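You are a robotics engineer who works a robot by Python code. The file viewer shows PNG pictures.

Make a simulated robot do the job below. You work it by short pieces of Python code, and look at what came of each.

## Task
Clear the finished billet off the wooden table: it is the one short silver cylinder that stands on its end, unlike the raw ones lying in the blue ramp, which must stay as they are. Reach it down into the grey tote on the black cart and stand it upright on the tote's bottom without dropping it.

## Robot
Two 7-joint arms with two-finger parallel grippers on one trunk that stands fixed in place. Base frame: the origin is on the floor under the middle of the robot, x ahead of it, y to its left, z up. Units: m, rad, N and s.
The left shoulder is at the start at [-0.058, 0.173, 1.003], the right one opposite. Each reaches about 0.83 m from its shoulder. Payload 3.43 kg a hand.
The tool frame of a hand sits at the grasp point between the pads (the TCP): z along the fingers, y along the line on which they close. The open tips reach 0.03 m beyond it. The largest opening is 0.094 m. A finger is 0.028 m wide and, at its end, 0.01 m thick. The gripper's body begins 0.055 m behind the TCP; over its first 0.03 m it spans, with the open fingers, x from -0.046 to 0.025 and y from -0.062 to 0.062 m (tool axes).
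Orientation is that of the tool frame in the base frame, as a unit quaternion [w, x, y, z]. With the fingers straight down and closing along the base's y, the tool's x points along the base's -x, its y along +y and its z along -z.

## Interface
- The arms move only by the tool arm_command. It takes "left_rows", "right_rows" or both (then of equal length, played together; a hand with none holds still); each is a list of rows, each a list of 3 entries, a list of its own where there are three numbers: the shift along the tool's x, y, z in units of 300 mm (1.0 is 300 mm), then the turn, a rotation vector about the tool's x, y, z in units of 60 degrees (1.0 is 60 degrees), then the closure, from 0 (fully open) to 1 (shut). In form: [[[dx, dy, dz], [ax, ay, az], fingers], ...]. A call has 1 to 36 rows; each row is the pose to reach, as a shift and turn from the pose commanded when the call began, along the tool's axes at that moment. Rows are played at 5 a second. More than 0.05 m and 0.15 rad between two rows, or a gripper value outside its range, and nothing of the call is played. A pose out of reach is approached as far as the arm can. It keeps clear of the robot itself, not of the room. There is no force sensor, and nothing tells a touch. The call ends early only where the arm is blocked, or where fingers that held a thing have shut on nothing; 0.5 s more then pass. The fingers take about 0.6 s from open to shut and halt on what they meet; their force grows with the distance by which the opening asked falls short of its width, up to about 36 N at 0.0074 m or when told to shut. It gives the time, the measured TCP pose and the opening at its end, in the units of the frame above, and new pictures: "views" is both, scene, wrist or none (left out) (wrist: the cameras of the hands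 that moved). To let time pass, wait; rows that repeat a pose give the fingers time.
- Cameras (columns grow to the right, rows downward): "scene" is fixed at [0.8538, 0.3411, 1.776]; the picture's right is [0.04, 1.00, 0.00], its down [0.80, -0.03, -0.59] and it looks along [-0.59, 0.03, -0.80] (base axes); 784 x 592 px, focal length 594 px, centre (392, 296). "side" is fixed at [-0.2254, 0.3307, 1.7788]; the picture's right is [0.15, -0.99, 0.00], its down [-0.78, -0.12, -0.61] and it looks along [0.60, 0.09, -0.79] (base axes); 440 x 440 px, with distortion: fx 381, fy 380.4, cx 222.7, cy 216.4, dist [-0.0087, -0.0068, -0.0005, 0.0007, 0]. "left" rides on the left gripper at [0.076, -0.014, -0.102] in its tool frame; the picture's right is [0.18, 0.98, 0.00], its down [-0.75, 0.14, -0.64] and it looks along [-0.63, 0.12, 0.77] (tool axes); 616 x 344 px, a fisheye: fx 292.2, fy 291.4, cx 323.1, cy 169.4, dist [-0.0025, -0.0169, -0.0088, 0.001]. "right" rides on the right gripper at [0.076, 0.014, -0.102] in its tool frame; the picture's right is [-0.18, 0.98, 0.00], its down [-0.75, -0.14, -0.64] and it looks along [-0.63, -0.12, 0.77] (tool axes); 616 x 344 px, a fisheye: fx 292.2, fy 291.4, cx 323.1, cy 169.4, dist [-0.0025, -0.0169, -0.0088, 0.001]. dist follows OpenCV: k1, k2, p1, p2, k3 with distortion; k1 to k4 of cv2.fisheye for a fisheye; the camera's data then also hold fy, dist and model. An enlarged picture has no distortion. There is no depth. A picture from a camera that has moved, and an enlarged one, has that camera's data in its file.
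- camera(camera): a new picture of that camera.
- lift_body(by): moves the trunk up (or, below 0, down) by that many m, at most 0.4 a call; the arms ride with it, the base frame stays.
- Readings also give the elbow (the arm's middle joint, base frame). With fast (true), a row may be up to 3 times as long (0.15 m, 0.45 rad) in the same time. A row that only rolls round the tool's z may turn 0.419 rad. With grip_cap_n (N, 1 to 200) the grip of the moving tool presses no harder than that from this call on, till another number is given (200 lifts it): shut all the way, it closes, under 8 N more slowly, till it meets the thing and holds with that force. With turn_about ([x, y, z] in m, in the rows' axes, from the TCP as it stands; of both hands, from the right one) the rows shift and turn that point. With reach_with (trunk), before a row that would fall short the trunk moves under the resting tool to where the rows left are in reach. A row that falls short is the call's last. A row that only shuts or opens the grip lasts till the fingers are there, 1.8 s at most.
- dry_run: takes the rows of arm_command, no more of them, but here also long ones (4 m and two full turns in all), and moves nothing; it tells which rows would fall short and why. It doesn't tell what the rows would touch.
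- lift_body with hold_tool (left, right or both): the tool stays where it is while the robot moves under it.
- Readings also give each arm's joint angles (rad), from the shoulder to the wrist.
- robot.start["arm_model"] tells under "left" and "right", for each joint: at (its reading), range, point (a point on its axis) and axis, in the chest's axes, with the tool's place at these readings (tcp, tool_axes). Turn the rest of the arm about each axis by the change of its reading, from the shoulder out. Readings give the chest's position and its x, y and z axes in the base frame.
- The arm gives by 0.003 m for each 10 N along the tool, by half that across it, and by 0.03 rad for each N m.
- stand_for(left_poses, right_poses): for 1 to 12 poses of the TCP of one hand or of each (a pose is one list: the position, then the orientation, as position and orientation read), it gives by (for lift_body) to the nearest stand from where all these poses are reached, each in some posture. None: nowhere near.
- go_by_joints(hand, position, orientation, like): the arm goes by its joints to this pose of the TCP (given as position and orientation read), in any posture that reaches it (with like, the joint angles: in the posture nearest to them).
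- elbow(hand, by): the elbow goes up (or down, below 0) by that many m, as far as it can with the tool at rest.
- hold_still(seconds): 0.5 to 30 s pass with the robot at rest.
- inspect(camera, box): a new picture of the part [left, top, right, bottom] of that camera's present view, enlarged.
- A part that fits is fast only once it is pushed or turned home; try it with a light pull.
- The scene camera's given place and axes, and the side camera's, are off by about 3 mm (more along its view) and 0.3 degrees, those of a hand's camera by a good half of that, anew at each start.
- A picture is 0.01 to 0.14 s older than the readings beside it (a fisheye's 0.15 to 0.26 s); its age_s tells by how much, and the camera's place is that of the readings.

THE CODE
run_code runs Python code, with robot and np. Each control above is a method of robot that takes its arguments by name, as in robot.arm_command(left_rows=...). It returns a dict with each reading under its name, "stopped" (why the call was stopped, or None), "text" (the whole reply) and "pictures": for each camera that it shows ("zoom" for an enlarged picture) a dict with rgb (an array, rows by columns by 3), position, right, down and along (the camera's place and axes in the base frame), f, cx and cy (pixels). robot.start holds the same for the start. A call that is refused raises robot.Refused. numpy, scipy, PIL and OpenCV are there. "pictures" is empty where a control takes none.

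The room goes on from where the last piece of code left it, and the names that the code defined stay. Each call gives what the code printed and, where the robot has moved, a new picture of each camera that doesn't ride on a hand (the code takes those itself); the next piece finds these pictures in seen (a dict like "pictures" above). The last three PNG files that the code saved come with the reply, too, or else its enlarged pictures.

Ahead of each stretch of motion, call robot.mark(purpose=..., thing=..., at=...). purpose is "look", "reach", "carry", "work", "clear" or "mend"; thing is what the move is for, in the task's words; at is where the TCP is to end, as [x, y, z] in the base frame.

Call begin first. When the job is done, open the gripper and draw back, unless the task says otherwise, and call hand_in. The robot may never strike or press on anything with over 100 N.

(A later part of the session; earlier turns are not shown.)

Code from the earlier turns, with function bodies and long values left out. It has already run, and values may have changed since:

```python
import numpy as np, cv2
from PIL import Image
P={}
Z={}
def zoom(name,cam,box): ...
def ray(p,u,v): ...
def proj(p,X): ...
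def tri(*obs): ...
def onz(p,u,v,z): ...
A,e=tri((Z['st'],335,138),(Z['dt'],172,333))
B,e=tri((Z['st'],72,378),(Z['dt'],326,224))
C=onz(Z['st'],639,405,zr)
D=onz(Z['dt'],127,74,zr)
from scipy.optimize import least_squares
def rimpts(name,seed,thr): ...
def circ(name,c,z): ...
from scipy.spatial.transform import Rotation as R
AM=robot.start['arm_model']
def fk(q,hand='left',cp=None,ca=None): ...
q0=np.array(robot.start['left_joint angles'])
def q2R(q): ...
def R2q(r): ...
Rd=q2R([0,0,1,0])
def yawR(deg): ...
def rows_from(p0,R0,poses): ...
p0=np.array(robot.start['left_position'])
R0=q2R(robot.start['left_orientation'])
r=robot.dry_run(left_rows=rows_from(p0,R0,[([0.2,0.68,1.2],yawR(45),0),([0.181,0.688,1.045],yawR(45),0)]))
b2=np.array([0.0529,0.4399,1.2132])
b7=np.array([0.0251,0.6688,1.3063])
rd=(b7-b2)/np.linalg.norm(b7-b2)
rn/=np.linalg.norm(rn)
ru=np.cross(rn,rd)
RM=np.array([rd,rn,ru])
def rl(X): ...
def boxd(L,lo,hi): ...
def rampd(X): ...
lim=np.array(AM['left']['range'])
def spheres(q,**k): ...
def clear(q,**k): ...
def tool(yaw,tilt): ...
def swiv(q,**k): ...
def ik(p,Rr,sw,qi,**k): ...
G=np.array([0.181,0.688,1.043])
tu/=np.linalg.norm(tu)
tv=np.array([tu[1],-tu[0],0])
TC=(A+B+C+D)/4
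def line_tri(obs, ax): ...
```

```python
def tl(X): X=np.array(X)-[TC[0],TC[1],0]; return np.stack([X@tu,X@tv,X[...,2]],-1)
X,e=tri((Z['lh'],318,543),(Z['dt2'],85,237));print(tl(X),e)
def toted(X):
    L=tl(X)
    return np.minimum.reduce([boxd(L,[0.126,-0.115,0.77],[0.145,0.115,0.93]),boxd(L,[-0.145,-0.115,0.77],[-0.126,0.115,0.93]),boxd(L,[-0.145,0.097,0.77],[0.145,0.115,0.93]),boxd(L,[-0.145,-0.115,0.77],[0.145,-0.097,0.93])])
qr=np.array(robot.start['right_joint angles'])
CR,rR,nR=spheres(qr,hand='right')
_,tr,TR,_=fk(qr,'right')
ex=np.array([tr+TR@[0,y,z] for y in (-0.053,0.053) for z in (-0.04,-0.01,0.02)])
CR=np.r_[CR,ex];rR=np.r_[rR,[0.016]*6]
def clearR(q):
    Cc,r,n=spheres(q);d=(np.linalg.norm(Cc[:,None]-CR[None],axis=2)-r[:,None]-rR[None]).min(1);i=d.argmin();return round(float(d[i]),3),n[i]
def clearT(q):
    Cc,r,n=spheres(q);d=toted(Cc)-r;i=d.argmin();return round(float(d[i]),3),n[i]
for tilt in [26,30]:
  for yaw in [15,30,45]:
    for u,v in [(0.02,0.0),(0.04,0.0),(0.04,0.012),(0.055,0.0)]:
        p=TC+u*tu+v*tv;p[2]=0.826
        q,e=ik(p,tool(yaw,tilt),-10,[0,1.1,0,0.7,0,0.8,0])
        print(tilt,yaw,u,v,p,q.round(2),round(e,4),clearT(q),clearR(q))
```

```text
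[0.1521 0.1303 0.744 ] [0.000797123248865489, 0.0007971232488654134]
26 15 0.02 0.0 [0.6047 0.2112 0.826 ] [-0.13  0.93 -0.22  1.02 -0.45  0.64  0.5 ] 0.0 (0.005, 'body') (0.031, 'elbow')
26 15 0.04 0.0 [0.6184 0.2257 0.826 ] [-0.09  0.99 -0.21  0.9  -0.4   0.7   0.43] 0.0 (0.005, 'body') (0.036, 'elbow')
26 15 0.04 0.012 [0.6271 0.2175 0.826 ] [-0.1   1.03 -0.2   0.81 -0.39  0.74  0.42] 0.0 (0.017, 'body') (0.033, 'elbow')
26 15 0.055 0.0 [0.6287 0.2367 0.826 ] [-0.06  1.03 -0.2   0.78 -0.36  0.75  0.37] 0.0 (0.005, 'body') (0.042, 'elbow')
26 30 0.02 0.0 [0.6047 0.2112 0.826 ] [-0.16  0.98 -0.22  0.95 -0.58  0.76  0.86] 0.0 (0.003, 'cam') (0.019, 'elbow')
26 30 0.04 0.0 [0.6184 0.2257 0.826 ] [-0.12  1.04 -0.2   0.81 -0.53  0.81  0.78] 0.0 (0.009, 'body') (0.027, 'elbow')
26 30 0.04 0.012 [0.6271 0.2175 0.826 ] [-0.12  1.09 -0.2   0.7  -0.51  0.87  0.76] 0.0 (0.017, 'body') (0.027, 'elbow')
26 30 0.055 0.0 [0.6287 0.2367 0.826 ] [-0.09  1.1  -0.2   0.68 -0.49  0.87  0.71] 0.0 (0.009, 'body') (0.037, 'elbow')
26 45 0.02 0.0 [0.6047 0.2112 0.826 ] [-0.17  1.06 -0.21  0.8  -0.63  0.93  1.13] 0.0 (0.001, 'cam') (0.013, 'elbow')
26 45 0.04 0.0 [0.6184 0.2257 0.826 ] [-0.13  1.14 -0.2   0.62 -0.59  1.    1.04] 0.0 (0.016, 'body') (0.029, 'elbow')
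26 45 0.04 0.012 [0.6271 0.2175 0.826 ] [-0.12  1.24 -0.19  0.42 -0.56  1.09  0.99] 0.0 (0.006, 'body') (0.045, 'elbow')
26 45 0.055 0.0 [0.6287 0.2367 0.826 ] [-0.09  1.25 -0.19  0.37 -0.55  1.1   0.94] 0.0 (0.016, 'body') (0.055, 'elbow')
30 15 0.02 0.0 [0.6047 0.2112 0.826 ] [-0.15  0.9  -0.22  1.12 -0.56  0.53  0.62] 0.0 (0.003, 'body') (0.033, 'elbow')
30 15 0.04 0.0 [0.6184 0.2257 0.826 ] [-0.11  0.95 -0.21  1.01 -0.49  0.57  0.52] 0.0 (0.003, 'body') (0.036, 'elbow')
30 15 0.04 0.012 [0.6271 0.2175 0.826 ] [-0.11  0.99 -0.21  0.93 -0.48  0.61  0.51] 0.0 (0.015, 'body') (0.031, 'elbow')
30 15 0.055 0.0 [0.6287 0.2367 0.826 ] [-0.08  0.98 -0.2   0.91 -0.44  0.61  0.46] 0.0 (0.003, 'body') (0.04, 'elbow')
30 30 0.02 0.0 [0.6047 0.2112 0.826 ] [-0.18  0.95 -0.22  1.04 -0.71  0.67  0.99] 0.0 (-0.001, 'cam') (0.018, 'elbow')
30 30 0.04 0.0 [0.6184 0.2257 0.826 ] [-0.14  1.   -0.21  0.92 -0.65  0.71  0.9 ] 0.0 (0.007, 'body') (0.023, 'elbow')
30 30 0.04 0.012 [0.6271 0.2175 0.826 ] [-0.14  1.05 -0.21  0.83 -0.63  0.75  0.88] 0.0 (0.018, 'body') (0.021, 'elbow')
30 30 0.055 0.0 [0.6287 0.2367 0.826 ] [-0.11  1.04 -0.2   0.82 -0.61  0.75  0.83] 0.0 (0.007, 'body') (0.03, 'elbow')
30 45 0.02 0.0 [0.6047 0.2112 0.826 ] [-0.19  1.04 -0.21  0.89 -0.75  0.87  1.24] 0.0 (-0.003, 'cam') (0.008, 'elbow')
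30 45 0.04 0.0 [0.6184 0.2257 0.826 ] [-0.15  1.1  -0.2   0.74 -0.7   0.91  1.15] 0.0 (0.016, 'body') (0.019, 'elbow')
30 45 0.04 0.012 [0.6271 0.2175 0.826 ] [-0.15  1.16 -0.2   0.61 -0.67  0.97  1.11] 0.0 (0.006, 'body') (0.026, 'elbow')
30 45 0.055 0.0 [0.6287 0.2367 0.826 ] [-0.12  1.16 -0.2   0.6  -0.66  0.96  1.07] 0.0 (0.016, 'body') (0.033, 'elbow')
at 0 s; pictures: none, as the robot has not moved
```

```python
Rg=tool(95,30);zg=Rg.apply([0,0,1])
qg,e=ik(G,Rg,48,[-0.07,0.6,-1.75,1.35,0.7,1.0,0.2]);print(qg,e,clear(qg),fk(qg)[0][3])
PRE=G-0.095*zg
qp,e=ik(PRE,Rg,48,qg);print(PRE,qp,e,clear(qp),fk(qp)[0][3],clearR(qp))
for t in np.linspace(0,1,11):
    q=q0+(qp-q0)*t;pts,tcp,T,_=fk(q);print(round(t,1),tcp,pts[3],T[:,2],clear(q),clearR(q))
def jac(q):
    pts,tcp,T,ax=fk(q);return np.r_[np.cross(ax,tcp-pts).T,ax.T],tcp,T
def follow(q,p,Rr,n=30):
    q=np.array(q,float)
    _,t0,T0=jac(q);r0=R.from_matrix(T0);dv=(Rr*r0.inv()).as_rotvec()
    for s in list(np.linspace(0,1,n+1)[1:])+[1,1]:
        J,t,T=jac(q);e=np.r_[t0+(np.array(p)-t0)*s-t,(R.from_rotvec(dv*s)*r0*R.from_matrix(T).inv()).as_rotvec()]
        q=q+J.T@np.linalg.solve(J@J.T+1e-5*np.eye(6),e)
    return q
q=follow(qp,G,Rg);print('min-norm grasp',q,swiv(q),clear(q))
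q=follow(q,G+[0,0,0.04],Rg);print(q,swiv(q),clear(q))
PL=TC+0.045*tu+0.008*tv
for s in np.linspace(0.1,1,10):
    p=(G+[0,0,0.04])*(1-s)+s*np.array([PL[0],PL[1],1.04]);q=follow(q,p,tool(95-65*s,30),8);print(p,q.round(2),round(swiv(q)),clear(q),clearR(q))
for z in [0.98,0.92,0.87,0.826]:
    q=follow(q,[PL[0],PL[1],z],tool(30,30),8);print(z,q.round(2),round(swiv(q)),clearT(q),clearR(q))
```

```text
[-0.0618  0.6031 -1.7395  1.3562  0.6736  0.9681  0.1467] 1.8462651372223374e-09 (0.0562, 'elbow') [0.1557 0.2882 1.2194]
[0.1851 0.6407 1.1253] [-0.3438  0.5561 -2.0046  1.3114  0.5566  1.1418  0.2189] 1.0689404808071895e-08 (0.0542, 'body') [0.1394 0.2487 1.2501] (0.117, 'elbow')
0.0 [0.249  0.3504 1.2236] [-0.0154  0.2777  1.3076] [ 0.0004 -0.0012 -1.    ] (0.0653, 'upper') (0.154, 'body')
0.1 [0.2646 0.3809 1.1827] [0.0038 0.2891 1.3002] [-0.023  -0.0819 -0.9964] (0.0546, 'upper') (0.18, 'body')
0.2 [0.2745 0.4102 1.1427] [0.0226 0.2973 1.2923] [-0.0342 -0.1385 -0.9898] (0.048, 'upper') (0.214, 'body')
0.3 [0.2783 0.4393 1.1057] [0.0408 0.3022 1.2845] [-0.0352 -0.167  -0.9853] (0.0444, 'upper') (0.227, 'elbow')
0.4 [0.2763 0.4691 1.0741] [0.0581 0.304  1.277 ] [-0.0296 -0.1643 -0.9859] (0.0421, 'upper') (0.217, 'elbow')
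0.5 [0.2689 0.4999 1.0503] [0.0745 0.3026 1.2701] [-0.0214 -0.1285 -0.9915] (0.0383, 'elbow') (0.203, 'elbow')
0.6 [0.2567 0.5318 1.0367] [0.0898 0.2981 1.2642] [-0.0149 -0.0586 -0.9982] (0.0389, 'elbow') (0.188, 'elbow')
0.7 [0.2409 0.5639 1.0358] [0.1041 0.2904 1.2593] [-0.0133  0.0441 -0.9989] (0.0444, 'elbow') (0.172, 'elbow')
0.8 [0.2229 0.5946 1.0495] [0.1172 0.2796 1.2554] [-0.0179  0.1762 -0.9842] (0.0544, 'elbow') (0.155, 'elbow')
0.9 [0.2039 0.6214 1.0792] [0.129  0.2657 1.2524] [-0.0286  0.331  -0.9432] (0.0679, 'elbow') (0.137, 'elbow')
1.0 [0.1851 0.6407 1.1253] [0.1394 0.2487 1.2501] [-0.0436  0.4981 -0.866 ] (0.0542, 'body') (0.117, 'elbow')
min-norm grasp [-0.0677  0.5822 -1.7165  1.3562  0.6344  0.9542  0.1688] 45.99413781723393 (0.0539, 'elbow')
[-0.065   0.5516 -1.7557  1.245   0.603   1.0673  0.1943] 46.928609741073046 (0.0483, 'elbow')
[0.2257 0.6416 1.0787] [-0.31  0.59 -1.86  1.37  0.59  1.01  0.17] 45 (0.0866, 'elbow') (0.109, 'elbow')
[0.2703 0.5952 1.0744] [-0.49  0.64 -1.92  1.44  0.59  0.98  0.15] 45 (0.1115, 'fore') (0.08, 'elbow')
[0.315  0.5488 1.0701] [-0.62  0.69 -1.92  1.48  0.6   0.97  0.15] 45 (0.136, 'upper') (0.059, 'elbow')
[0.3597 0.5024 1.0658] [-0.7   0.75 -1.9   1.48  0.61  0.97  0.15] 46 (0.1489, 'upper') (0.041, 'elbow')
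[0.4043 0.4559 1.0615] [-0.75  0.8  -1.84  1.44  0.63  0.97  0.16] 47 (0.1577, 'upper') (0.023, 'elbow')
[0.449  0.4095 1.0572] [-0.76  0.84 -1.77  1.36  0.64  0.99  0.18] 48 (0.1639, 'upper') (0.012, 'elbow')
[0.4936 0.3631 1.0529] [-0.73  0.89 -1.7   1.24  0.66  1.03  0.19] 49 (0.1674, 'upper') (0.008, 'fore')
[0.5383 0.3167 1.0486] [-0.68  0.95 -1.62  1.06  0.68  1.08  0.22] 51 (0.1692, 'upper') (-0.004, 'fore')
[0.583  0.2703 1.0443] [-0.56  1.01 -1.54  0.78  0.72  1.18  0.27] 53 (0.1692, 'upper') (-0.012, 'fore')
[0.6276 0.2239 1.04  ] [-0.24  1.11 -1.45  0.1   0.78  1.42  0.45] -121 (0.1568, 'upper') (0.022, 'elbow')
0.98 [-0.09  1.21 -1.43 -0.1   0.8   1.4   0.56] -119 (0.089, 'cam') (0.062, 'elbow')
0.92 [ 0.03  1.31 -1.42 -0.29  0.8   1.38  0.66] -117 (0.04, 'cam') (0.109, 'fore')
0.87 [ 0.09  1.39 -1.43 -0.35  0.79  1.32  0.71] -117 (0.016, 'body') (0.136, 'fore')
0.826 [ 0.13  1.46 -1.44 -0.37  0.78  1.26  0.74] -116 (0.015, 'body') (0.156, 'elbow')
at 0 s; pictures: none, as the robot has not moved
```

```python
from scipy.optimize import minimize
def jpath(qa,qb,n=9): return [qa+(qb-qa)*t for t in np.linspace(0,1,n)]
def cl_raw(q):
    Cc,r,n=spheres(q);return (rampd(Cc)-r).min()
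def cost(qm):
    qs=jpath(q0,qm,7);F=[fk(q) for q in qs];T=np.array([f[1] for f in F])
    L=np.linalg.norm(np.diff(T,axis=0),axis=1).sum()+np.linalg.norm(T[-1]-PRE)
    Rs=[R.from_matrix(f[2]) for f in F]+[Rg]
    a=sum((Rs[i].inv()*Rs[i+1]).magnitude() for i in range(len(Rs)-1))
    c=min(cl_raw(q) for q in qs)
    return L+0.06*a+300*max(0,0.055-c)**2+1e-3*(swiv(qm)-50)**2+30*max(0,1.11-T[:,2].min())**2
qi,_=ik([0.27,0.48,1.18],tool(55,25),50,qp)
s=minimize(cost,qi,method='L-BFGS-B',bounds=[(a+0.1,b-0.1) for a,b in lim],options={'maxiter':40})
qm=s.x;print(s.fun,qm,swiv(qm))
for q in jpath(q0,qm):
    pts,tcp,T,_=fk(q);print(tcp,pts[3],T[:,2],T[:,1],clear(q),clearR(q))
q=qm;_,pm,Tm,_=fk(qm);Rm_=R.from_matrix(Tm);dv=(Rg*Rm_.inv()).as_rotvec()
for t in np.linspace(0.2,1,5):
    q=follow(q,pm+(PRE-pm)*t,R.from_rotvec(dv*t)*Rm_,8);print(q.round(2),round(swiv(q)),clear(q),clearR(q))
```

```text
0.5816711226344806 [-0.4655  0.5079 -2.0135  0.9746  0.5205  1.8698 -0.2017] 47.39948242030259
[0.249  0.3504 1.2236] [-0.0154  0.2777  1.3076] [ 0.0004 -0.0012 -1.    ] [-0.0001  1.     -0.0011] (0.0653, 'upper') (0.154, 'body')
[0.2538 0.3837 1.188 ] [0.0068 0.2909 1.2989] [-0.065  -0.1141 -0.9913] [-0.1403  0.9846 -0.1041] (0.0531, 'upper') (0.186, 'body')
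[0.2549 0.4121 1.157 ] [0.0286 0.2988 1.29  ] [-0.1078 -0.1976 -0.9743] [-0.2852  0.945  -0.16  ] (0.0469, 'upper') (0.22, 'body')
[0.2528 0.4367 1.1333] [0.0494 0.3014 1.2817] [-0.13   -0.2467 -0.9603] [-0.4245  0.8892 -0.1709] (0.0451, 'upper') (0.222, 'elbow')
[0.2485 0.4582 1.1193] [0.0688 0.2989 1.2747] [-0.1359 -0.2584 -0.9564] [-0.5493  0.823  -0.1443] (0.0437, 'elbow') (0.205, 'elbow')
[0.2431 0.4765 1.117 ] [0.0864 0.2912 1.2693] [-0.13   -0.2311 -0.9642] [-0.6542  0.7507 -0.0916] (0.0461, 'elbow') (0.186, 'elbow')
[0.238  0.4905 1.1276] [0.1017 0.2786 1.2658] [-0.1163 -0.1641 -0.9796] [-0.7373  0.6751 -0.0255] (0.0557, 'elbow') (0.166, 'elbow')
[0.2339 0.4984 1.1517] [0.1146 0.2612 1.2641] [-0.0966 -0.059  -0.9936] [-0.7997  0.5989  0.0422] (0.0713, 'elbow') (0.145, 'elbow')
[0.2313 0.4975 1.1885] [0.1246 0.2391 1.2638] [-0.0705  0.0796 -0.9943] [-0.8449  0.525   0.102 ] (0.0916, 'elbow') (0.123, 'elbow')
[-0.46  0.53 -2.07  1.07  0.55  1.73 -0.15] 49 (0.0904, 'body') (0.118, 'elbow')
[-0.44  0.56 -2.1   1.15  0.59  1.59 -0.09] 51 (0.0788, 'body') (0.112, 'elbow')
[-0.4   0.58 -2.11  1.22  0.63  1.46 -0.03] 53 (0.0673, 'body') (0.108, 'elbow')
[-0.34  0.61 -2.1   1.27  0.67  1.33  0.05] 55 (0.0598, 'body') (0.104, 'elbow')
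[-0.26  0.65 -2.08  1.31  0.72  1.21  0.13] 58 (0.0542, 'body') (0.104, 'elbow')
at 0 s; pictures: none, as the robot has not moved
```

```python
def cost2(qm):
    qs=jpath(q0,qm,6)+jpath(qm,qp,6)[1:];F=[fk(q) for q in qs];T=np.array([f[1] for f in F]);E=np.array([f[0][3] for f in F])
    L=np.linalg.norm(np.diff(T,axis=0),axis=1).sum()+0.3*np.linalg.norm(np.diff(E,axis=0),axis=1).sum()
    Rs=[R.from_matrix(f[2]) for f in F]
    a=sum((Rs[i].inv()*Rs[i+1]).magnitude() for i in range(len(Rs)-1))
    c=min(cl_raw(q) for q in qs[:-1])
    return L+0.08*a+300*max(0,0.058-c)**2+0.02*np.linalg.norm(np.diff(qs,axis=0),axis=1).sum()
qi,_=ik([0.24,0.5,1.175],tool(48,15),15,(q0+qp)/2)
s=minimize(cost2,qi,method='L-BFGS-B',bounds=[(a+0.1,b-0.1) for a,b in lim],options={'maxiter':40})
qm=s.x;print(s.fun,qm,swiv(qm))
for q in jpath(q0,qm,7)+jpath(qm,qp,7)[1:]:
    pts,tcp,T,_=fk(q);print(tcp,pts[3],T[:,2],T[:,1],clear(q),clearR(q))
```

```text
0.6336259804795217 [-0.7247  0.1138 -1.3783  1.0932 -0.2273  1.6876 -0.0421] -5.820706880305055
[0.249  0.3504 1.2236] [-0.0154  0.2777  1.3076] [ 0.0004 -0.0012 -1.    ] [-0.0001  1.     -0.0011] (0.0653, 'upper') (0.154, 'body')
[0.2547 0.3804 1.204 ] [-0.005   0.288   1.3023] [-0.0129 -0.027  -0.9995] [-0.1139  0.9932 -0.0254] (0.0562, 'upper') (0.179, 'body')
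[0.2588 0.4071 1.1853] [0.0062 0.2941 1.2977] [-0.0297 -0.0342 -0.999 ] [-0.2243  0.9742 -0.0266] (0.0505, 'upper') (0.203, 'body')
[0.2605 0.4309 1.1699] [0.0174 0.2962 1.2942] [-0.0476 -0.0221 -0.9986] [-0.3297  0.9441 -0.0052] (0.0487, 'upper') (0.225, 'body')
[0.2594 0.4526 1.1601] [0.0275 0.2943 1.2922] [-0.0642  0.0087 -0.9979] [-0.4285  0.9028  0.0355] (0.0503, 'upper') (0.229, 'elbow')
[0.2552 0.4725 1.1577] [0.0356 0.289  1.2919] [-0.0772  0.0571 -0.9954] [-0.5204  0.8493  0.0891] (0.0547, 'upper') (0.22, 'elbow')
[0.2474 0.4907 1.1639] [0.0409 0.2806 1.2934] [-0.0843  0.1207 -0.9891] [-0.6055  0.7821  0.1471] (0.0613, 'upper') (0.21, 'elbow')
[0.2482 0.5087 1.1445] [0.0567 0.2717 1.2907] [-0.0723  0.1322 -0.9886] [-0.7178  0.6813  0.1437] (0.0683, 'upper') (0.193, 'elbow')
[0.2446 0.5306 1.1287] [0.073  0.2642 1.2862] [-0.0554  0.1624 -0.9852] [-0.8205  0.5548  0.1376] (0.0742, 'upper') (0.178, 'elbow')
[0.2364 0.556  1.1176] [0.0896 0.2581 1.2799] [-0.0385  0.2147 -0.9759] [-0.9052  0.4061  0.125 ] (0.0767, 'elbow') (0.164, 'elbow')
[0.2236 0.5838 1.1126] [0.1064 0.2535 1.2717] [-0.0273  0.29   -0.9566] [-0.9649  0.2422  0.101 ] (0.0788, 'elbow') (0.147, 'elbow')
[0.2064 0.6126 1.1148] [0.123  0.2504 1.2618] [-0.0275  0.3864 -0.9219] [-0.9954  0.0734  0.0605] (0.0726, 'body') (0.131, 'elbow')
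[0.1851 0.6407 1.1253] [0.1394 0.2487 1.2501] [-0.0436  0.4981 -0.866 ] [-0.9962 -0.0872 -0.    ] (0.0542, 'body') (0.117, 'elbow')
at 0 s; pictures: none, as the robot has not moved
```

```python
def state(r):
    global cur,qc,pc,Rc,CK
    cur=r;qc=np.array(r['left_joint angles']);pc=np.array(r['left_position']);Rc=q2R(r['left_orientation'])
    CK=dict(cp=r['chest position'],ca=r['chest axes'])
    print(r['text']);print('swivel',swiv(qc,**CK),clear(qc,**CK),clearR(qc))
_,pm,Tm,_=fk(qm)
robot.mark(purpose='reach',thing='finished billet',at=G.tolist())
r=robot.go_by_joints(hand='left',position=pm.tolist(),orientation=R2q(R.from_matrix(Tm)),like=qm.tolist());state(r)
P['l1']=robot.camera(camera='left')['pictures']['left'];Image.fromarray(P['l1']['rgb']).save('l1.png')
print(proj(P['l1'],[0.181,0.688,1.068]))
```

```text
t: 3.1
left_position: [0.2482, 0.4911, 1.1625]
left_orientation: [-0.021, -0.323, 0.944, 0.068]
left_finger_gap: 0.0939
left_joint angles: [-0.672, 0.106, -1.312, 1.087, -0.237, 1.693, -0.035]
left_elbow: [0.041, 0.2847, 1.2902]
right_position: [0.2913, 0.0515, 1.1596]
right_orientation: [0.0, 0.0, 1.0, 0.0]
right_finger_gap: 0.094
right_joint angles: [-0.846, 0.407, 0.037, 1.201, -0.349, 1.709, 0.84]
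right_elbow: [0.0898, -0.1557, 1.2913]
trunk travel left (down, up): [-0.28, 0.055]
chest position: [-0.087, 0.0001, 1.0074]
chest axes: [[0.9897, 0.0, -0.1433], [0.0, 1.0, 0.0], [0.1433, 0.0, 0.9897]]
swivel -6.782934366295018 (0.0592, 'upper') (0.212, 'elbow')
[[476.3982 161.5285]]
at 3 s; pictures: scene, side, l1.png
```

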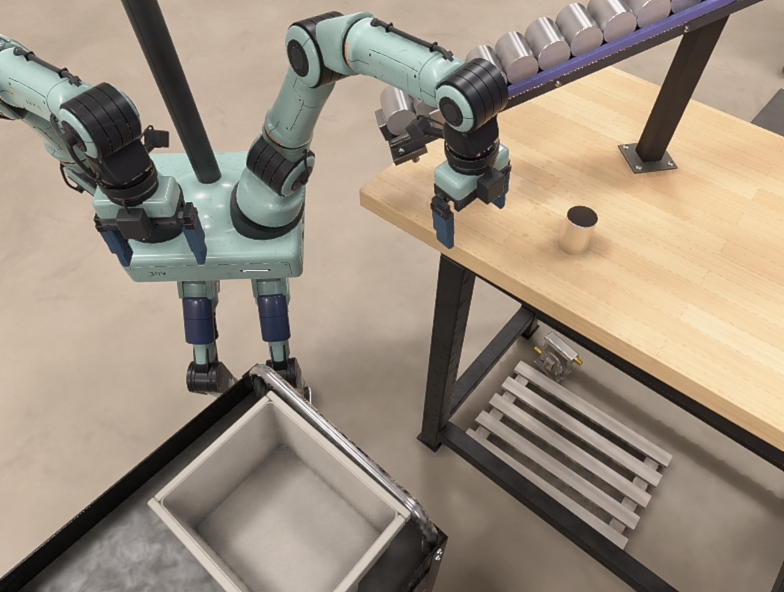

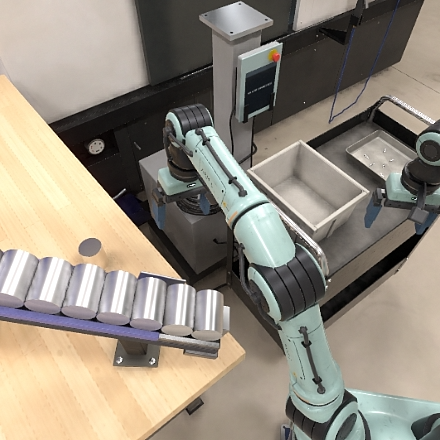

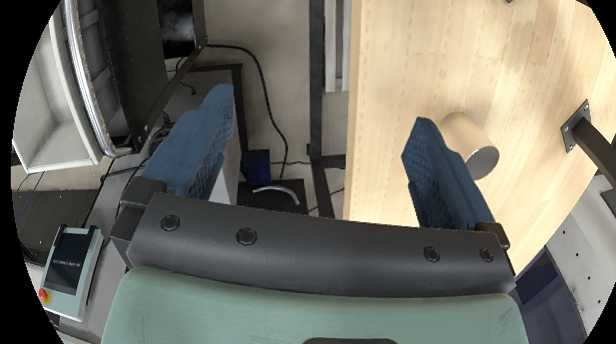

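```python
zoom('dt3','side',[245,130,375,260])
zoom('lb1','left',[430,100,510,190])
zoom('lt1','left',[15,40,110,185])
```

```text
dt3 (440, 440, 3) {'position': array([-0.2254,  0.3307,  1.7788]), 'right': array([ 0.1537, -0.9881,  0.    ]), 'down': array([-0.7846, -0.122 , -0.6079]), 'along': array([ 0.6007,  0.0934, -0.794 ]), 'f': 1285.2, 'cx': -74.8, 'cy': 292.2, 'age_s': 0.106}
lb1 (616, 616, 3) {'position': array([0.2045, 0.4217, 1.2601]), 'right': array([-0.7406,  0.6569,  0.1413]), 'down': array([0.5647, 0.4945, 0.6607]), 'along': array([ 0.3642,  0.5691, -0.7372]), 'f': 1603.9, 'cx': -616.2, 'cy': 470.9, 'age_s': 0.183}
lt1 (616, 616, 3) {'position': array([0.2045, 0.4217, 1.2601]), 'right': array([-0.7406,  0.6569,  0.1413]), 'down': array([0.5647, 0.4945, 0.6607]), 'along': array([ 0.3642,  0.5691, -0.7372]), 'f': 274.5, 'cx': 588.4, 'cy': 588.4, 'age_s': 0.183}
at 3 s; pictures: dt3.png, lb1.png, lt1.png
```

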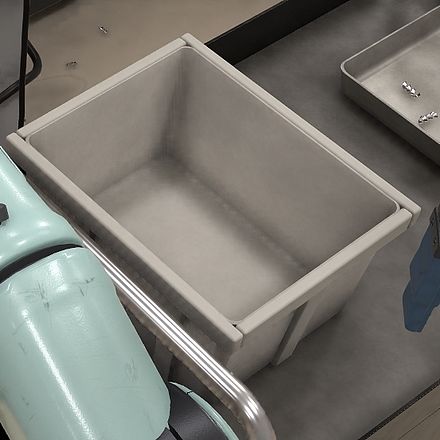

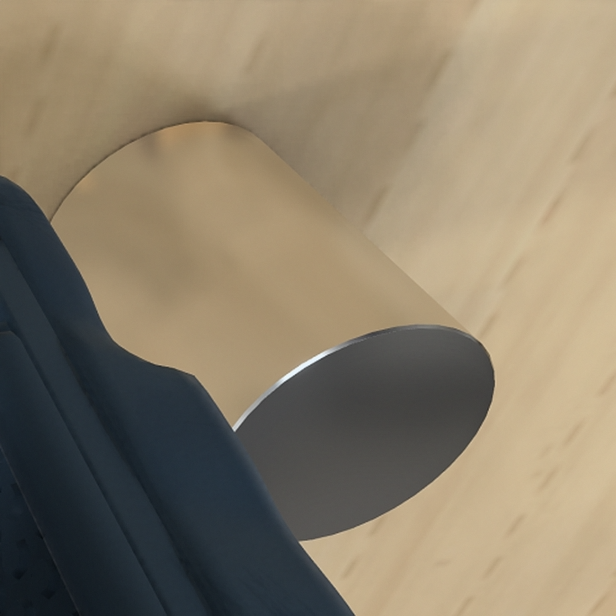

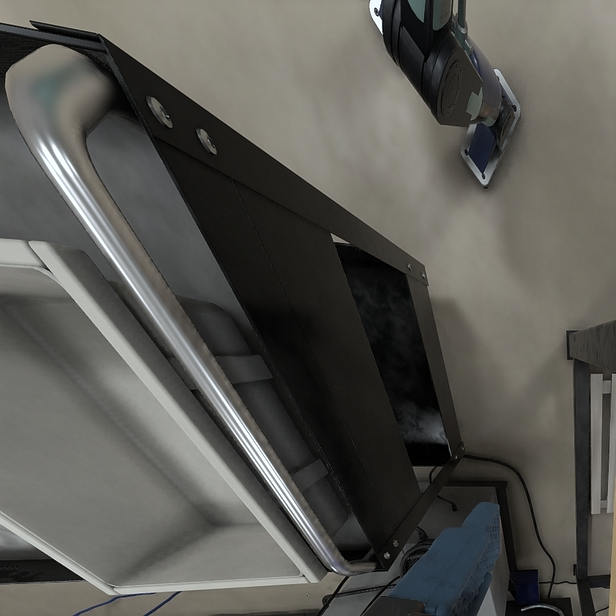

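```python
top=[(236,425),(280,381),(330,349),(400,326),(450,328),(485,350),(494,382),(480,425),(440,472),(380,515),(310,539)]
bt=[(52,217),(90,171),(140,137),(200,121),(240,127),(258,138)]
for z in [1.06,1.065,1.07,1.075]: print(z,circ('lb1',top,z),circ('lb1',bt,z-0.07))
print('C',tri((Z['st'],639,405),(Z['dt3'],25,138)))
print('A',tri((Z['st'],335,138),(Z['dt3'],235,324)))
print('B',tri((Z['st'],72,378),(Z['dt3'],402,207)))
print('C',tri((Z['st'],639,405),(Z['lt1'],303,575)))
print('D',tri((Z['dt3'],187,45),(Z['lt1'],114,587)))
for q in jpath(qc,qp,7):
    pts,tcp,T,_=fk(q);print(tcp,pts[3],clear(q))
```

```text
1.06 (array([0.1766, 0.7091, 0.0265]), np.float64(0.00018919616513274744)) (array([0.177 , 0.7064, 0.0262]), np.float64(7.538172233759665e-05))
1.065 (array([0.1773, 0.7019, 0.0258]), np.float64(0.000184465559032444)) (array([0.1775, 0.7011, 0.0257]), np.float64(7.398583493275587e-05))
1.07 (array([0.178 , 0.6947, 0.0252]), np.float64(0.0001797352789682408)) (array([0.178 , 0.6958, 0.0252]), np.float64(7.25900233226728e-05))
1.075 (array([0.1787, 0.6875, 0.0245]), np.float64(0.00017500530944770018)) (array([0.1785, 0.6905, 0.0247]), np.float64(7.119422851185744e-05))
C (array([0.6064, 0.3646, 0.9302]), [0.0029882060477140655, 0.0029882060477139935])
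A (array([0.4251, 0.1725, 0.9283]), [0.002727593821290844, 0.0027275938212908634])
B (array([0.576 , 0.0288, 0.9287]), [0.002713820336502285, 0.002713820336502235])
C (array([0.6061, 0.3666, 0.9271]), [0.004981341657985666, 0.004981341657985674])
D (array([0.7704, 0.2244, 0.9192]), [0.001524616112363145, 0.0015246161123632048])
[0.2482 0.4909 1.1639] [0.0404 0.2831 1.2926] (0.0593, 'upper')
[0.2493 0.509  1.1427] [0.0567 0.2746 1.2897] (0.0661, 'upper')
[0.2457 0.5311 1.1256] [0.0733 0.2672 1.2851] (0.072, 'elbow')
[0.2372 0.5565 1.114 ] [0.09   0.2609 1.2788] (0.0741, 'elbow')
[0.2241 0.5843 1.1093] [0.1066 0.2557 1.2709] (0.0767, 'elbow')
[0.2065 0.6131 1.1127] [0.1231 0.2517 1.2613] (0.0729, 'body')
[0.1851 0.6407 1.1253] [0.1394 0.2487 1.2501] (0.0542, 'body')
at 3 s; pictures: none, as the robot has not moved
```

```python
G=np.array([0.179,0.692,1.045]);PRE=G-0.095*zg
qp,e=ik(PRE,Rg,49,qp);print(qp,e,clear(qp))
robot.mark(purpose='reach',thing='finished billet',at=G.tolist())
r=robot.go_by_joints(hand='left',position=PRE.tolist(),orientation=R2q(Rg),like=qp.tolist());state(r)
P['l2']=robot.camera(camera='left')['pictures']['left'];Image.fromarray(P['l2']['rgb']).save('l2.png')
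uv=proj(P['l2'],[0.179,0.692,1.04])[0];print(uv)
zoom('lb2','left',[int(uv[0]-75),max(0,int(uv[1]-75)),int(uv[0]+75),int(uv[1]+75)])
```

```text
[-0.3136  0.5583 -2.0003  1.2931  0.5764  1.1556  0.2048] 3.470128427905572e-09 (0.0527, 'body')
t: 5.0
left_position: [0.1826, 0.6451, 1.126]
left_orientation: [-0.174, 0.712, -0.652, -0.192]
left_finger_gap: 0.0939
left_joint angles: [-0.326, 0.539, -1.979, 1.29, 0.536, 1.145, 0.229]
left_elbow: [0.137, 0.2533, 1.2499]
right_position: [0.2912, 0.0515, 1.1595]
right_orientation: [0.0, 0.0, 1.0, 0.0]
right_finger_gap: 0.094
right_joint angles: [-0.846, 0.405, 0.037, 1.203, -0.349, 1.707, 0.84]
right_elbow: [0.0891, -0.1568, 1.2921]
trunk travel left (down, up): [-0.28, 0.055]
chest position: [-0.087, 0.0001, 1.0076]
chest axes: [[0.9897, 0.0, -0.143], [0.0, 1.0, 0.0], [0.143, 0.0, 0.9897]]
swivel 46.87568055102249 (0.0532, 'body') (0.123, 'elbow')
[322.4285  71.6554]
lb2 (616, 616, 3) {'position': array([0.2069, 0.5297, 1.1756]), 'right': array([-0.9657, -0.244 , -0.0898]), 'down': array([-0.1671,  0.3181,  0.9332]), 'along': array([-0.1991,  0.9161, -0.3479]), 'f': 1027.6, 'cx': 312.8, 'cy': 698.2, 'age_s': 0.176}
at 5 s; pictures: scene, side, l2.png, lb2.png
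```

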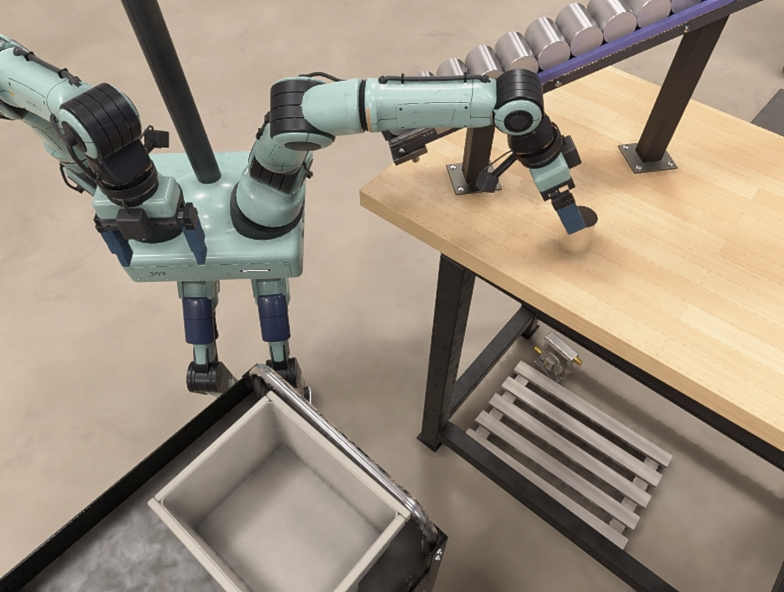

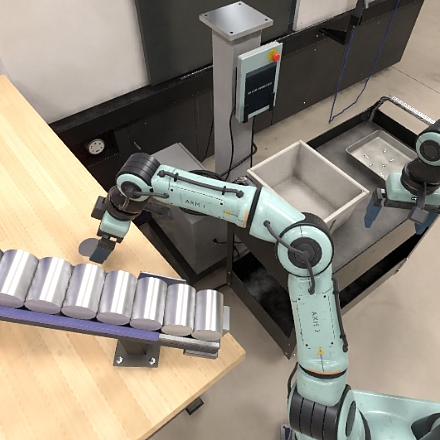

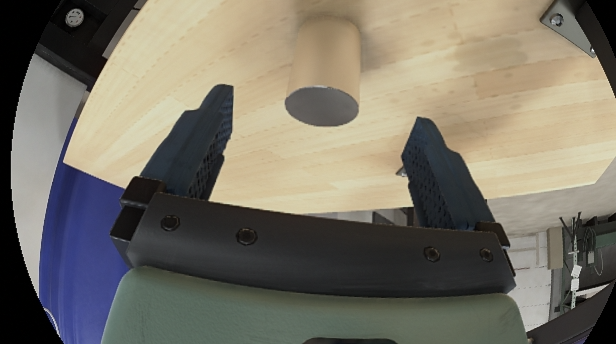

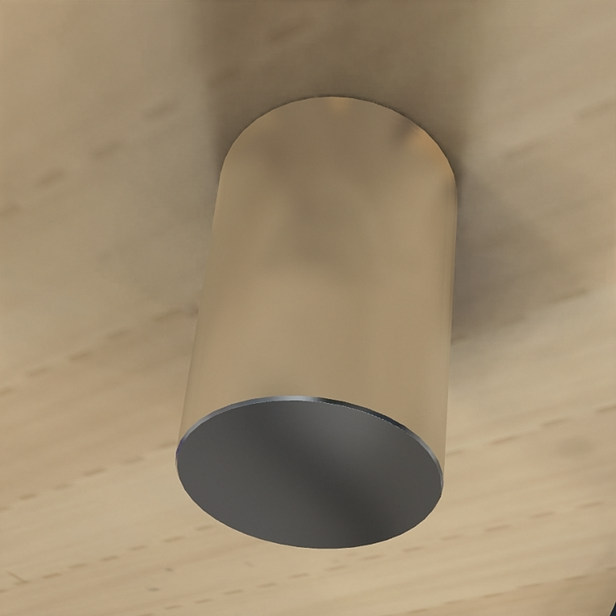

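```python
c=rimpts('lb2',(310,470),15)
bt2=[(222,168),(240,136),(280,107),(335,96),(390,110),(430,137),(453,172)]
for z in [1.065,1.07,1.075]: print(z,circ('lb2',c,z),circ('lb2',bt2,z-0.07))
# carry plan
qg=follow(qc,G,Rg);print(qg,clear(qg))
L1=G+np.array([0.035,-0.045,0.06])
ql=follow(qg,L1,tool(88,30));print(ql,swiv(ql),clear(ql))
def ov(u,v,z): p=TC+u*tu+v*tv;p[2]=z;return p
for sw in [-10,-30,-50]:
    qo,e=ik(ov(0.03,-0.012,1.02),tool(30,30),sw,[0,0.8,0,0.7,-0.5,1.0,0.7]);print('sw',sw,qo,e)
    up=tool(30,30).inv().apply([0,0,1])
    for q in jpath(ql,qo,9):
        pts,tcp,T,_=fk(q);print(tcp,pts[3],round(np.degrees(np.arccos(np.clip((T@up)[2],-1,1)))),clear(q),clearR(q),clearT(q))
```

```text
1.065 (array([0.1746, 0.7021, 0.0263]), np.float64(0.00021763731600742055)) (array([0.1747, 0.7008, 0.0261]), np.float64(0.00013072681349900618))
1.07 (array([0.176 , 0.6943, 0.0251]), np.float64(0.00020779584738855777)) (array([0.1756, 0.6961, 0.0253]), np.float64(0.00012710032033923265))
1.075 (array([0.1775, 0.6865, 0.0239]), np.float64(0.00019795464029356857)) (array([0.1765, 0.6913, 0.0246]), np.float64(0.00012347475556867855))
[-0.0477  0.5685 -1.6938  1.3379  0.6171  0.957   0.176 ] (0.0492, 'elbow')
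[-0.3141  0.5343 -1.88    1.3046  0.5485  1.0688  0.1614] 43.5810041248133 (0.0778, 'elbow')
sw -10 [-0.2751  0.7821 -0.276   0.7442 -0.4825  1.0899  0.6724] 4.225083967783623e-13
[0.214 0.647 1.105] [0.1378 0.2558 1.2491] 0 (0.0778, 'elbow') (0.124, 'elbow') (0.362, 'elbow')
[0.2843 0.6173 1.0774] [0.151  0.2507 1.2398] 5 (0.085, 'elbow') (0.111, 'elbow') (0.345, 'elbow')
[0.3502 0.578  1.0529] [0.1635 0.2443 1.2302] 8 (0.0941, 'elbow') (0.098, 'elbow') (0.284, 'body')
[0.4105 0.5302 1.0324] [0.1751 0.2367 1.2207] 10 (0.1005, 'upper') (0.085, 'elbow') (0.212, 'body')
[0.4643 0.4752 1.0169] [0.1856 0.2281 1.2113] 11 (0.1078, 'upper') (0.073, 'elbow') (0.15, 'body')
[0.5108 0.4149 1.0073] [0.1949 0.2187 1.2023] 10 (0.116, 'upper') (0.062, 'elbow') (0.111, 'body')
[0.5495 0.3516 1.0045] [0.203  0.2087 1.1937] 8 (0.1241, 'upper') (0.052, 'elbow') (0.105, 'body')
[0.58   0.2878 1.0087] [0.2098 0.1985 1.1858] 5 (0.1319, 'upper') (0.043, 'elbow') (0.112, 'cam')
[0.6028 0.2267 1.02  ] [0.2153 0.1882 1.1786] 0 (0.1397, 'upper') (0.028, 'fore') (0.122, 'cam')
sw -30 [-0.1023  0.776   0.1747  0.7441 -0.8549  1.1714  0.7862] 3.89871223767182e-11
[0.214 0.647 1.105] [0.1378 0.2558 1.2491] 0 (0.0778, 'elbow') (0.124, 'elbow') (0.362, 'elbow')
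[0.2858 0.6133 1.0641] [0.1525 0.2536 1.2375] 7 (0.0829, 'elbow') (0.112, 'elbow') (0.343, 'cam')
[0.3517 0.5696 1.0296] [0.1662 0.25   1.2257] 13 (0.0903, 'upper') (0.101, 'elbow') (0.263, 'body')
[0.4115 0.5179 1.0027] [0.1787 0.245  1.2141] 16 (0.0948, 'upper') (0.09, 'elbow') (0.182, 'body')
[0.4648 0.4598 0.9848] [0.1898 0.2391 1.2031] 17 (0.1008, 'upper') (0.081, 'elbow') (0.114, 'body')
[0.511  0.3979 0.9771] [0.1992 0.2326 1.1929] 15 (0.1074, 'upper') (0.073, 'elbow') (0.077, 'body')
[0.5494 0.3356 0.9806] [0.2071 0.2259 1.1838] 12 (0.1142, 'upper') (0.066, 'elbow') (0.082, 'body')
[0.5799 0.2771 0.9953] [0.2134 0.2196 1.1761] 7 (0.1205, 'upper') (0.06, 'fore') (0.102, 'cam')
[0.6028 0.2267 1.02  ] [0.2182 0.2142 1.1697] 0 (0.1253, 'upper') (0.046, 'fore') (0.122, 'cam')
sw -50 [ 0.0543  0.8227  0.6116  0.744  -1.2029  1.2839  0.858 ] 2.89829332902407e-10
[0.214 0.647 1.105] [0.1378 0.2558 1.2491] 0 (0.0778, 'elbow') (0.124, 'elbow') (0.362, 'elbow')
[0.2888 0.6071 1.0502] [0.1554 0.2554 1.2342] 10 (0.0823, 'elbow') (0.111, 'elbow') (0.332, 'cam')
[0.3551 0.5568 1.0051] [0.1715 0.2533 1.219 ] 18 (0.0881, 'upper') (0.1, 'elbow') (0.238, 'body')
[0.4143 0.4989 0.9715] [0.1857 0.2498 1.2043] 22 (0.0924, 'upper') (0.092, 'elbow') (0.147, 'body')
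[0.4668 0.436  0.9512] [0.1977 0.2457 1.1905] 23 (0.0981, 'upper') (0.085, 'elbow') (0.073, 'body')
[0.5125 0.3716 0.9459] [0.2074 0.2413 1.1782] 21 (0.1042, 'upper') (0.08, 'elbow') (0.041, 'body')
[0.5506 0.311  0.9567] [0.2148 0.2377 1.1679] 16 (0.1097, 'upper') (0.074, 'elbow') (0.063, 'body')
[0.5807 0.2605 0.9826] [0.2202 0.2354 1.1594] 9 (0.1138, 'upper') (0.067, 'fore') (0.093, 'cam')
[0.6028 0.2267 1.02  ] [0.2239 0.2353 1.1529] 0 (0.1159, 'upper') (0.062, 'fore') (0.122, 'cam')
at 5 s; pictures: none, as the robot has not moved
```

```python
pcmd=PRE.copy();Rcmd=Rg
def play(poses,**k):
    global pcmd,Rcmd
    r=robot.arm_command(left_rows=rows_from(pcmd,Rcmd,poses),**k)
    pcmd=np.array(poses[-1][0]);Rcmd=poses[-1][1];state(r);print('stopped',r['stopped'],'err',pc-pcmd,np.degrees((Rc*Rcmd.inv()).as_rotvec()));return r
def ease(n): t=np.arange(1,n+1)/n;return t*t*(3-2*t)
G=np.array([0.1765,0.6935,1.045])
poses=[(PRE+(G-PRE)*s,Rg,0) for s in ease(7)]
d=robot.dry_run(left_rows=rows_from(pcmd,Rcmd,poses));print(d['text'])
if 'would fall short' not in d['text'] or 'no row' in d['text'].lower():
    robot.mark(purpose='reach',thing='finished billet',at=G.tolist())
    r=play(poses)
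    P['l3']=robot.camera(camera='left')['pictures']['left'];Image.fromarray(P['l3']['rgb']).save('l3.png')
```

```text
every row is in reach
t: 6.9
left_position: [0.1775, 0.6931, 1.0468]
left_orientation: [-0.174, 0.712, -0.653, -0.192]
left_finger_gap: 0.0939
left_joint angles: [-0.04, 0.559, -1.677, 1.328, 0.597, 0.956, 0.185]
left_elbow: [0.1496, 0.2943, 1.2263]
right_position: [0.2912, 0.0514, 1.1596]
right_orientation: [0.0, 0.001, 1.0, 0.0]
right_finger_gap: 0.094
right_joint angles: [-0.846, 0.405, 0.037, 1.203, -0.349, 1.707, 0.84]
right_elbow: [0.0891, -0.1568, 1.2921]
left joints allow a turn about the tool's z of: [3.665, -3.142]
trunk travel left (down, up): [-0.28, 0.055]
chest position: [-0.087, 0.0001, 1.0076]
chest axes: [[0.9897, 0.0, -0.143], [0.0, 1.0, 0.0], [0.143, 0.0, 0.9897]]
swivel 44.31052721170583 (0.0468, 'elbow') (0.148, 'elbow')
stopped None err [ 0.001  -0.0004  0.0018] [ 0.012   0.1721 -0.0044]
at 7 s; pictures: scene, side, l3.png
```

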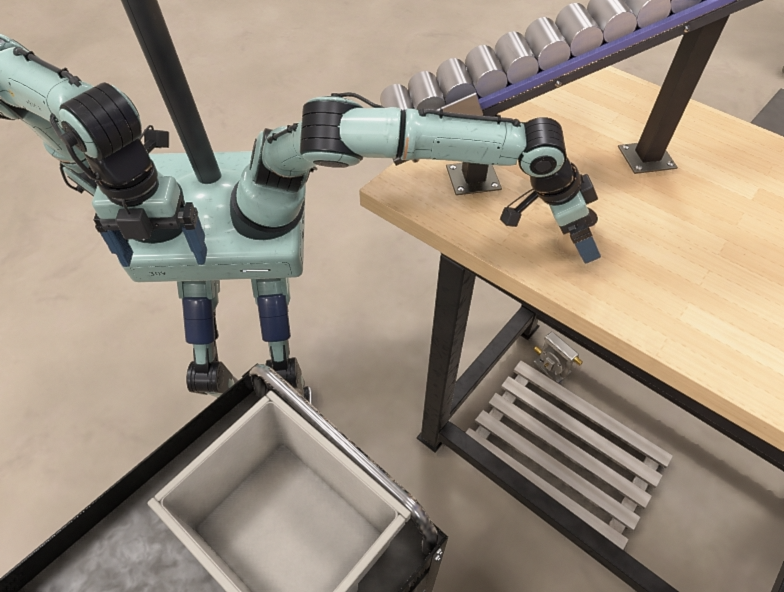

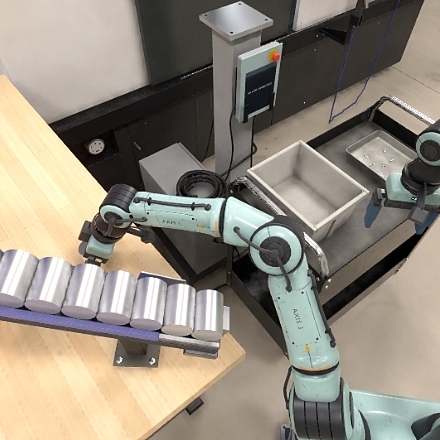

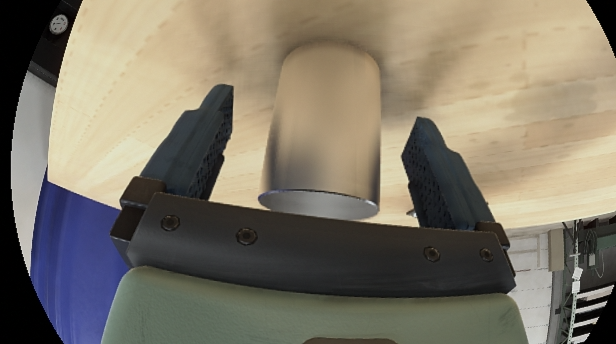

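```python
zoom('lb3','left',[220,25,425,230])
def overlay(name,cx,cy,z0,z1,rad=0.025,Rr=None):
    im=Z[name]['rgb'].copy();a=np.linspace(0,2*np.pi,90)
    for z in (z0,z1):
        for u,v in proj(Z[name],np.c_[cx+rad*np.cos(a),cy+rad*np.sin(a),np.full_like(a,z)]): cv2.circle(im,(int(round(u)),int(round(v))),1,(255,0,0),-1)
    Image.fromarray(im).save(name+'_o.png')
overlay('lb3',0.176,0.694,1.0,1.07)
zoom('sg','scene',[480,130,650,280])
```

```text
lb3 (616, 616, 3) {'position': array([0.2021, 0.578 , 1.0952]), 'right': array([-0.9661, -0.2427, -0.0884]), 'down': array([-0.1655,  0.3194,  0.933 ]), 'along': array([-0.1981,  0.9161, -0.3486]), 'f': 763.8, 'cx': 309.8, 'cy': 441.3, 'age_s': 0.185}
sg (592, 784, 3) {'position': array([0.8538, 0.3411, 1.776 ]), 'right': array([0.0432, 0.9991, 0.    ]), 'down': array([ 0.8039, -0.0348, -0.5938]), 'along': array([-0.5932,  0.0257, -0.8046]), 'f': 2345.6, 'cx': -290.8, 'cy': 655.1, 'age_s': 0.129}
at 7 s; pictures: lb3.png, lb3_o.png, sg.png
```

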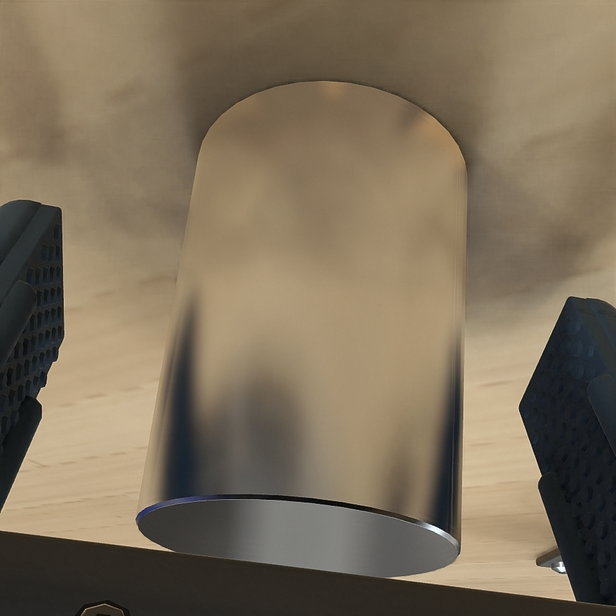

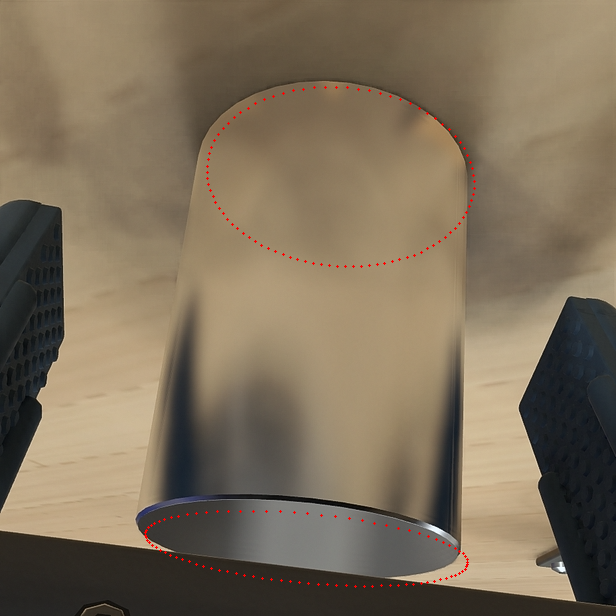

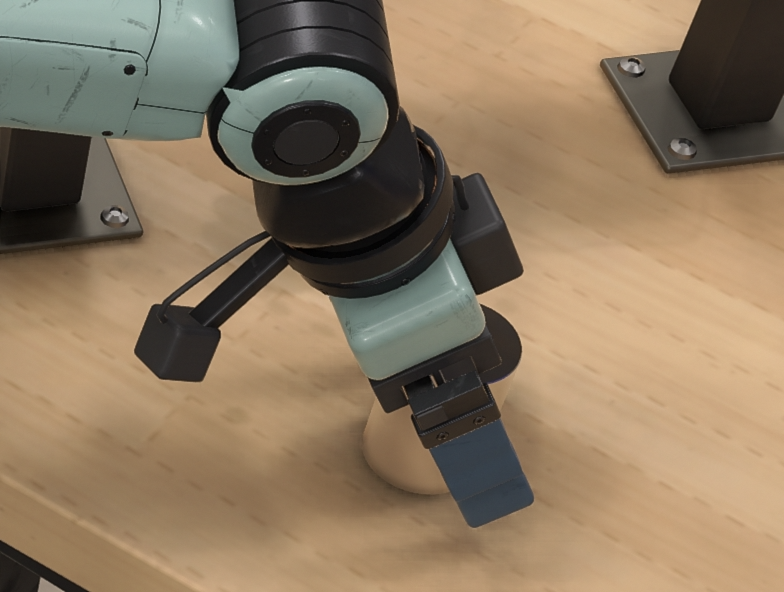

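```python
robot.mark(purpose='reach',thing='finished billet',at=G.tolist())
r=play([(G,Rg,1.0)])
pG=pc.copy();RG=Rc
zoom('lb4','left',[220,25,425,230])
o,d=ray(Z['sg'],178,343);X=o+d*(0.206-o[0])/d[0];print('cam cube',X,Rc.inv().apply(X-pc))
o,d=ray(Z['sg'],135,350);X=o+d*(0.215-o[0])/d[0];print('cam back',X,Rc.inv().apply(X-pc))
```

```text
t: 8.1
left_position: [0.177, 0.6944, 1.0458]
left_orientation: [-0.174, 0.712, -0.653, -0.192]
left_finger_gap: 0.0546
left_joint angles: [-0.037, 0.557, -1.674, 1.326, 0.597, 0.956, 0.183]
left_elbow: [0.1496, 0.2943, 1.2263]
right_position: [0.2912, 0.0515, 1.1596]
right_orientation: [0.0, 0.0, 1.0, 0.0]
right_finger_gap: 0.094
right_joint angles: [-0.846, 0.405, 0.037, 1.203, -0.349, 1.707, 0.84]
right_elbow: [0.0891, -0.1568, 1.2921]
left joints allow a turn about the tool's z of: [3.665, -3.142]
trunk travel left (down, up): [-0.28, 0.055]
chest position: [-0.087, 0.0002, 1.0076]
chest axes: [[0.9897, 0.0, -0.143], [0.0, 1.0, -0.0001], [0.143, 0.0001, 0.9897]]
swivel 44.18659556216003 (0.0461, 'elbow') (0.149, 'elbow')
stopped None err [0.0005 0.0009 0.0008] [ 0.012   0.1721 -0.0044]
lb4 (616, 616, 3) {'position': array([0.2019, 0.5795, 1.0947]), 'right': array([-0.9656, -0.244 , -0.0905]), 'down': array([-0.168 ,  0.3191,  0.9327]), 'along': array([-0.1987,  0.9158, -0.3492]), 'f': 763.8, 'cx': 309.8, 'cy': 441.3, 'age_s': 0.197}
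cam cube [0.206  0.5566 1.0963] [ 0.0958 -0.0167 -0.1137]
cam back [0.215  0.537  1.1025] [ 0.1102 -0.024  -0.1293]
at 8 s; pictures: scene, side, lb4.png
```

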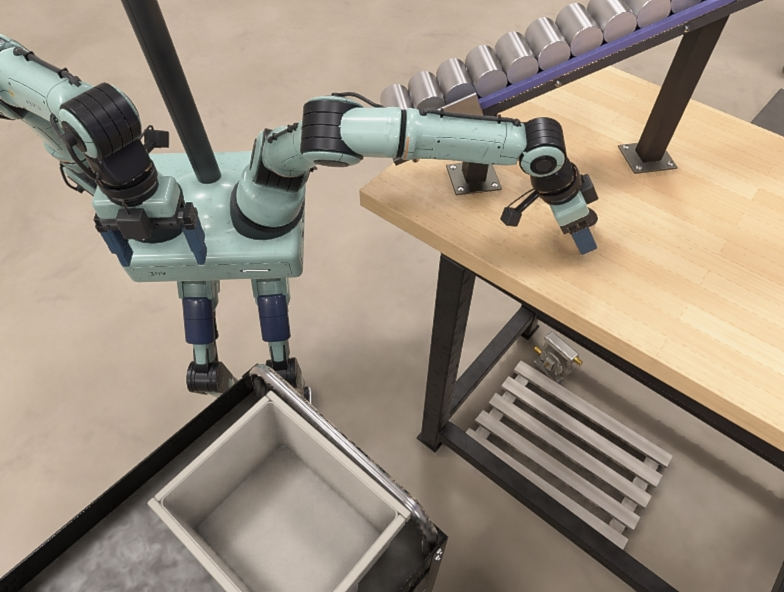

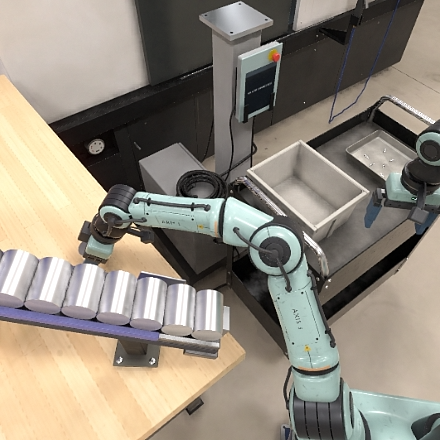

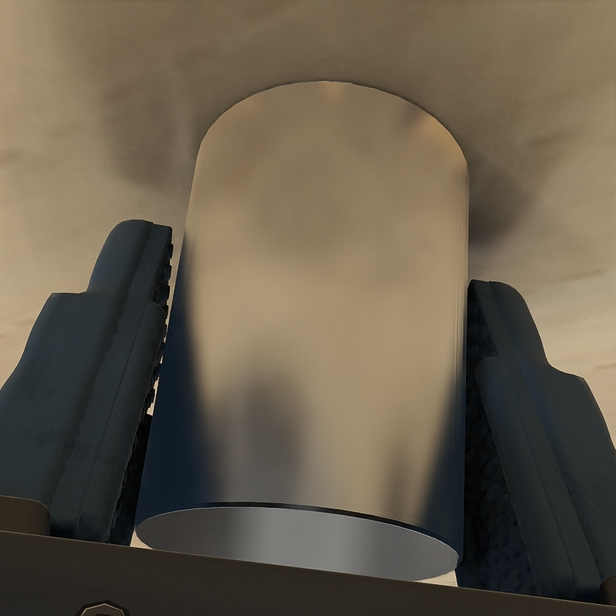

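```python
r=robot.camera(camera='left');print(r['text'])
zoom('lb5','left',[220,25,425,230])
zoom('lb6','left',[225,90,305,215])
zoom('dg','side',[60,205,140,285])
```

```text
taken
lb5 (616, 616, 3) {'position': array([0.2019, 0.5795, 1.0947]), 'right': array([-0.9656, -0.244 , -0.0905]), 'down': array([-0.168 ,  0.3191,  0.9327]), 'along': array([-0.1987,  0.9158, -0.3492]), 'f': 763.8, 'cx': 309.8, 'cy': 441.3, 'age_s': 0.197}
lb6 (616, 616, 3) {'position': array([0.2019, 0.5795, 1.0947]), 'right': array([-0.9656, -0.244 , -0.0905]), 'down': array([-0.168 ,  0.3191,  0.9327]), 'along': array([-0.1987,  0.9158, -0.3492]), 'f': 1353.1, 'cx': 592.4, 'cy': 393.8, 'age_s': 0.197}
dg (440, 440, 3) {'position': array([-0.2254,  0.3307,  1.7788]), 'right': array([ 0.1537, -0.9881,  0.    ]), 'down': array([-0.7846, -0.122 , -0.6079]), 'along': array([ 0.6007,  0.0934, -0.794 ]), 'f': 2082.3, 'cx': 892.2, 'cy': 62.6, 'age_s': 0.12}
at 8 s; pictures: lb5.png, lb6.png, dg.png
```

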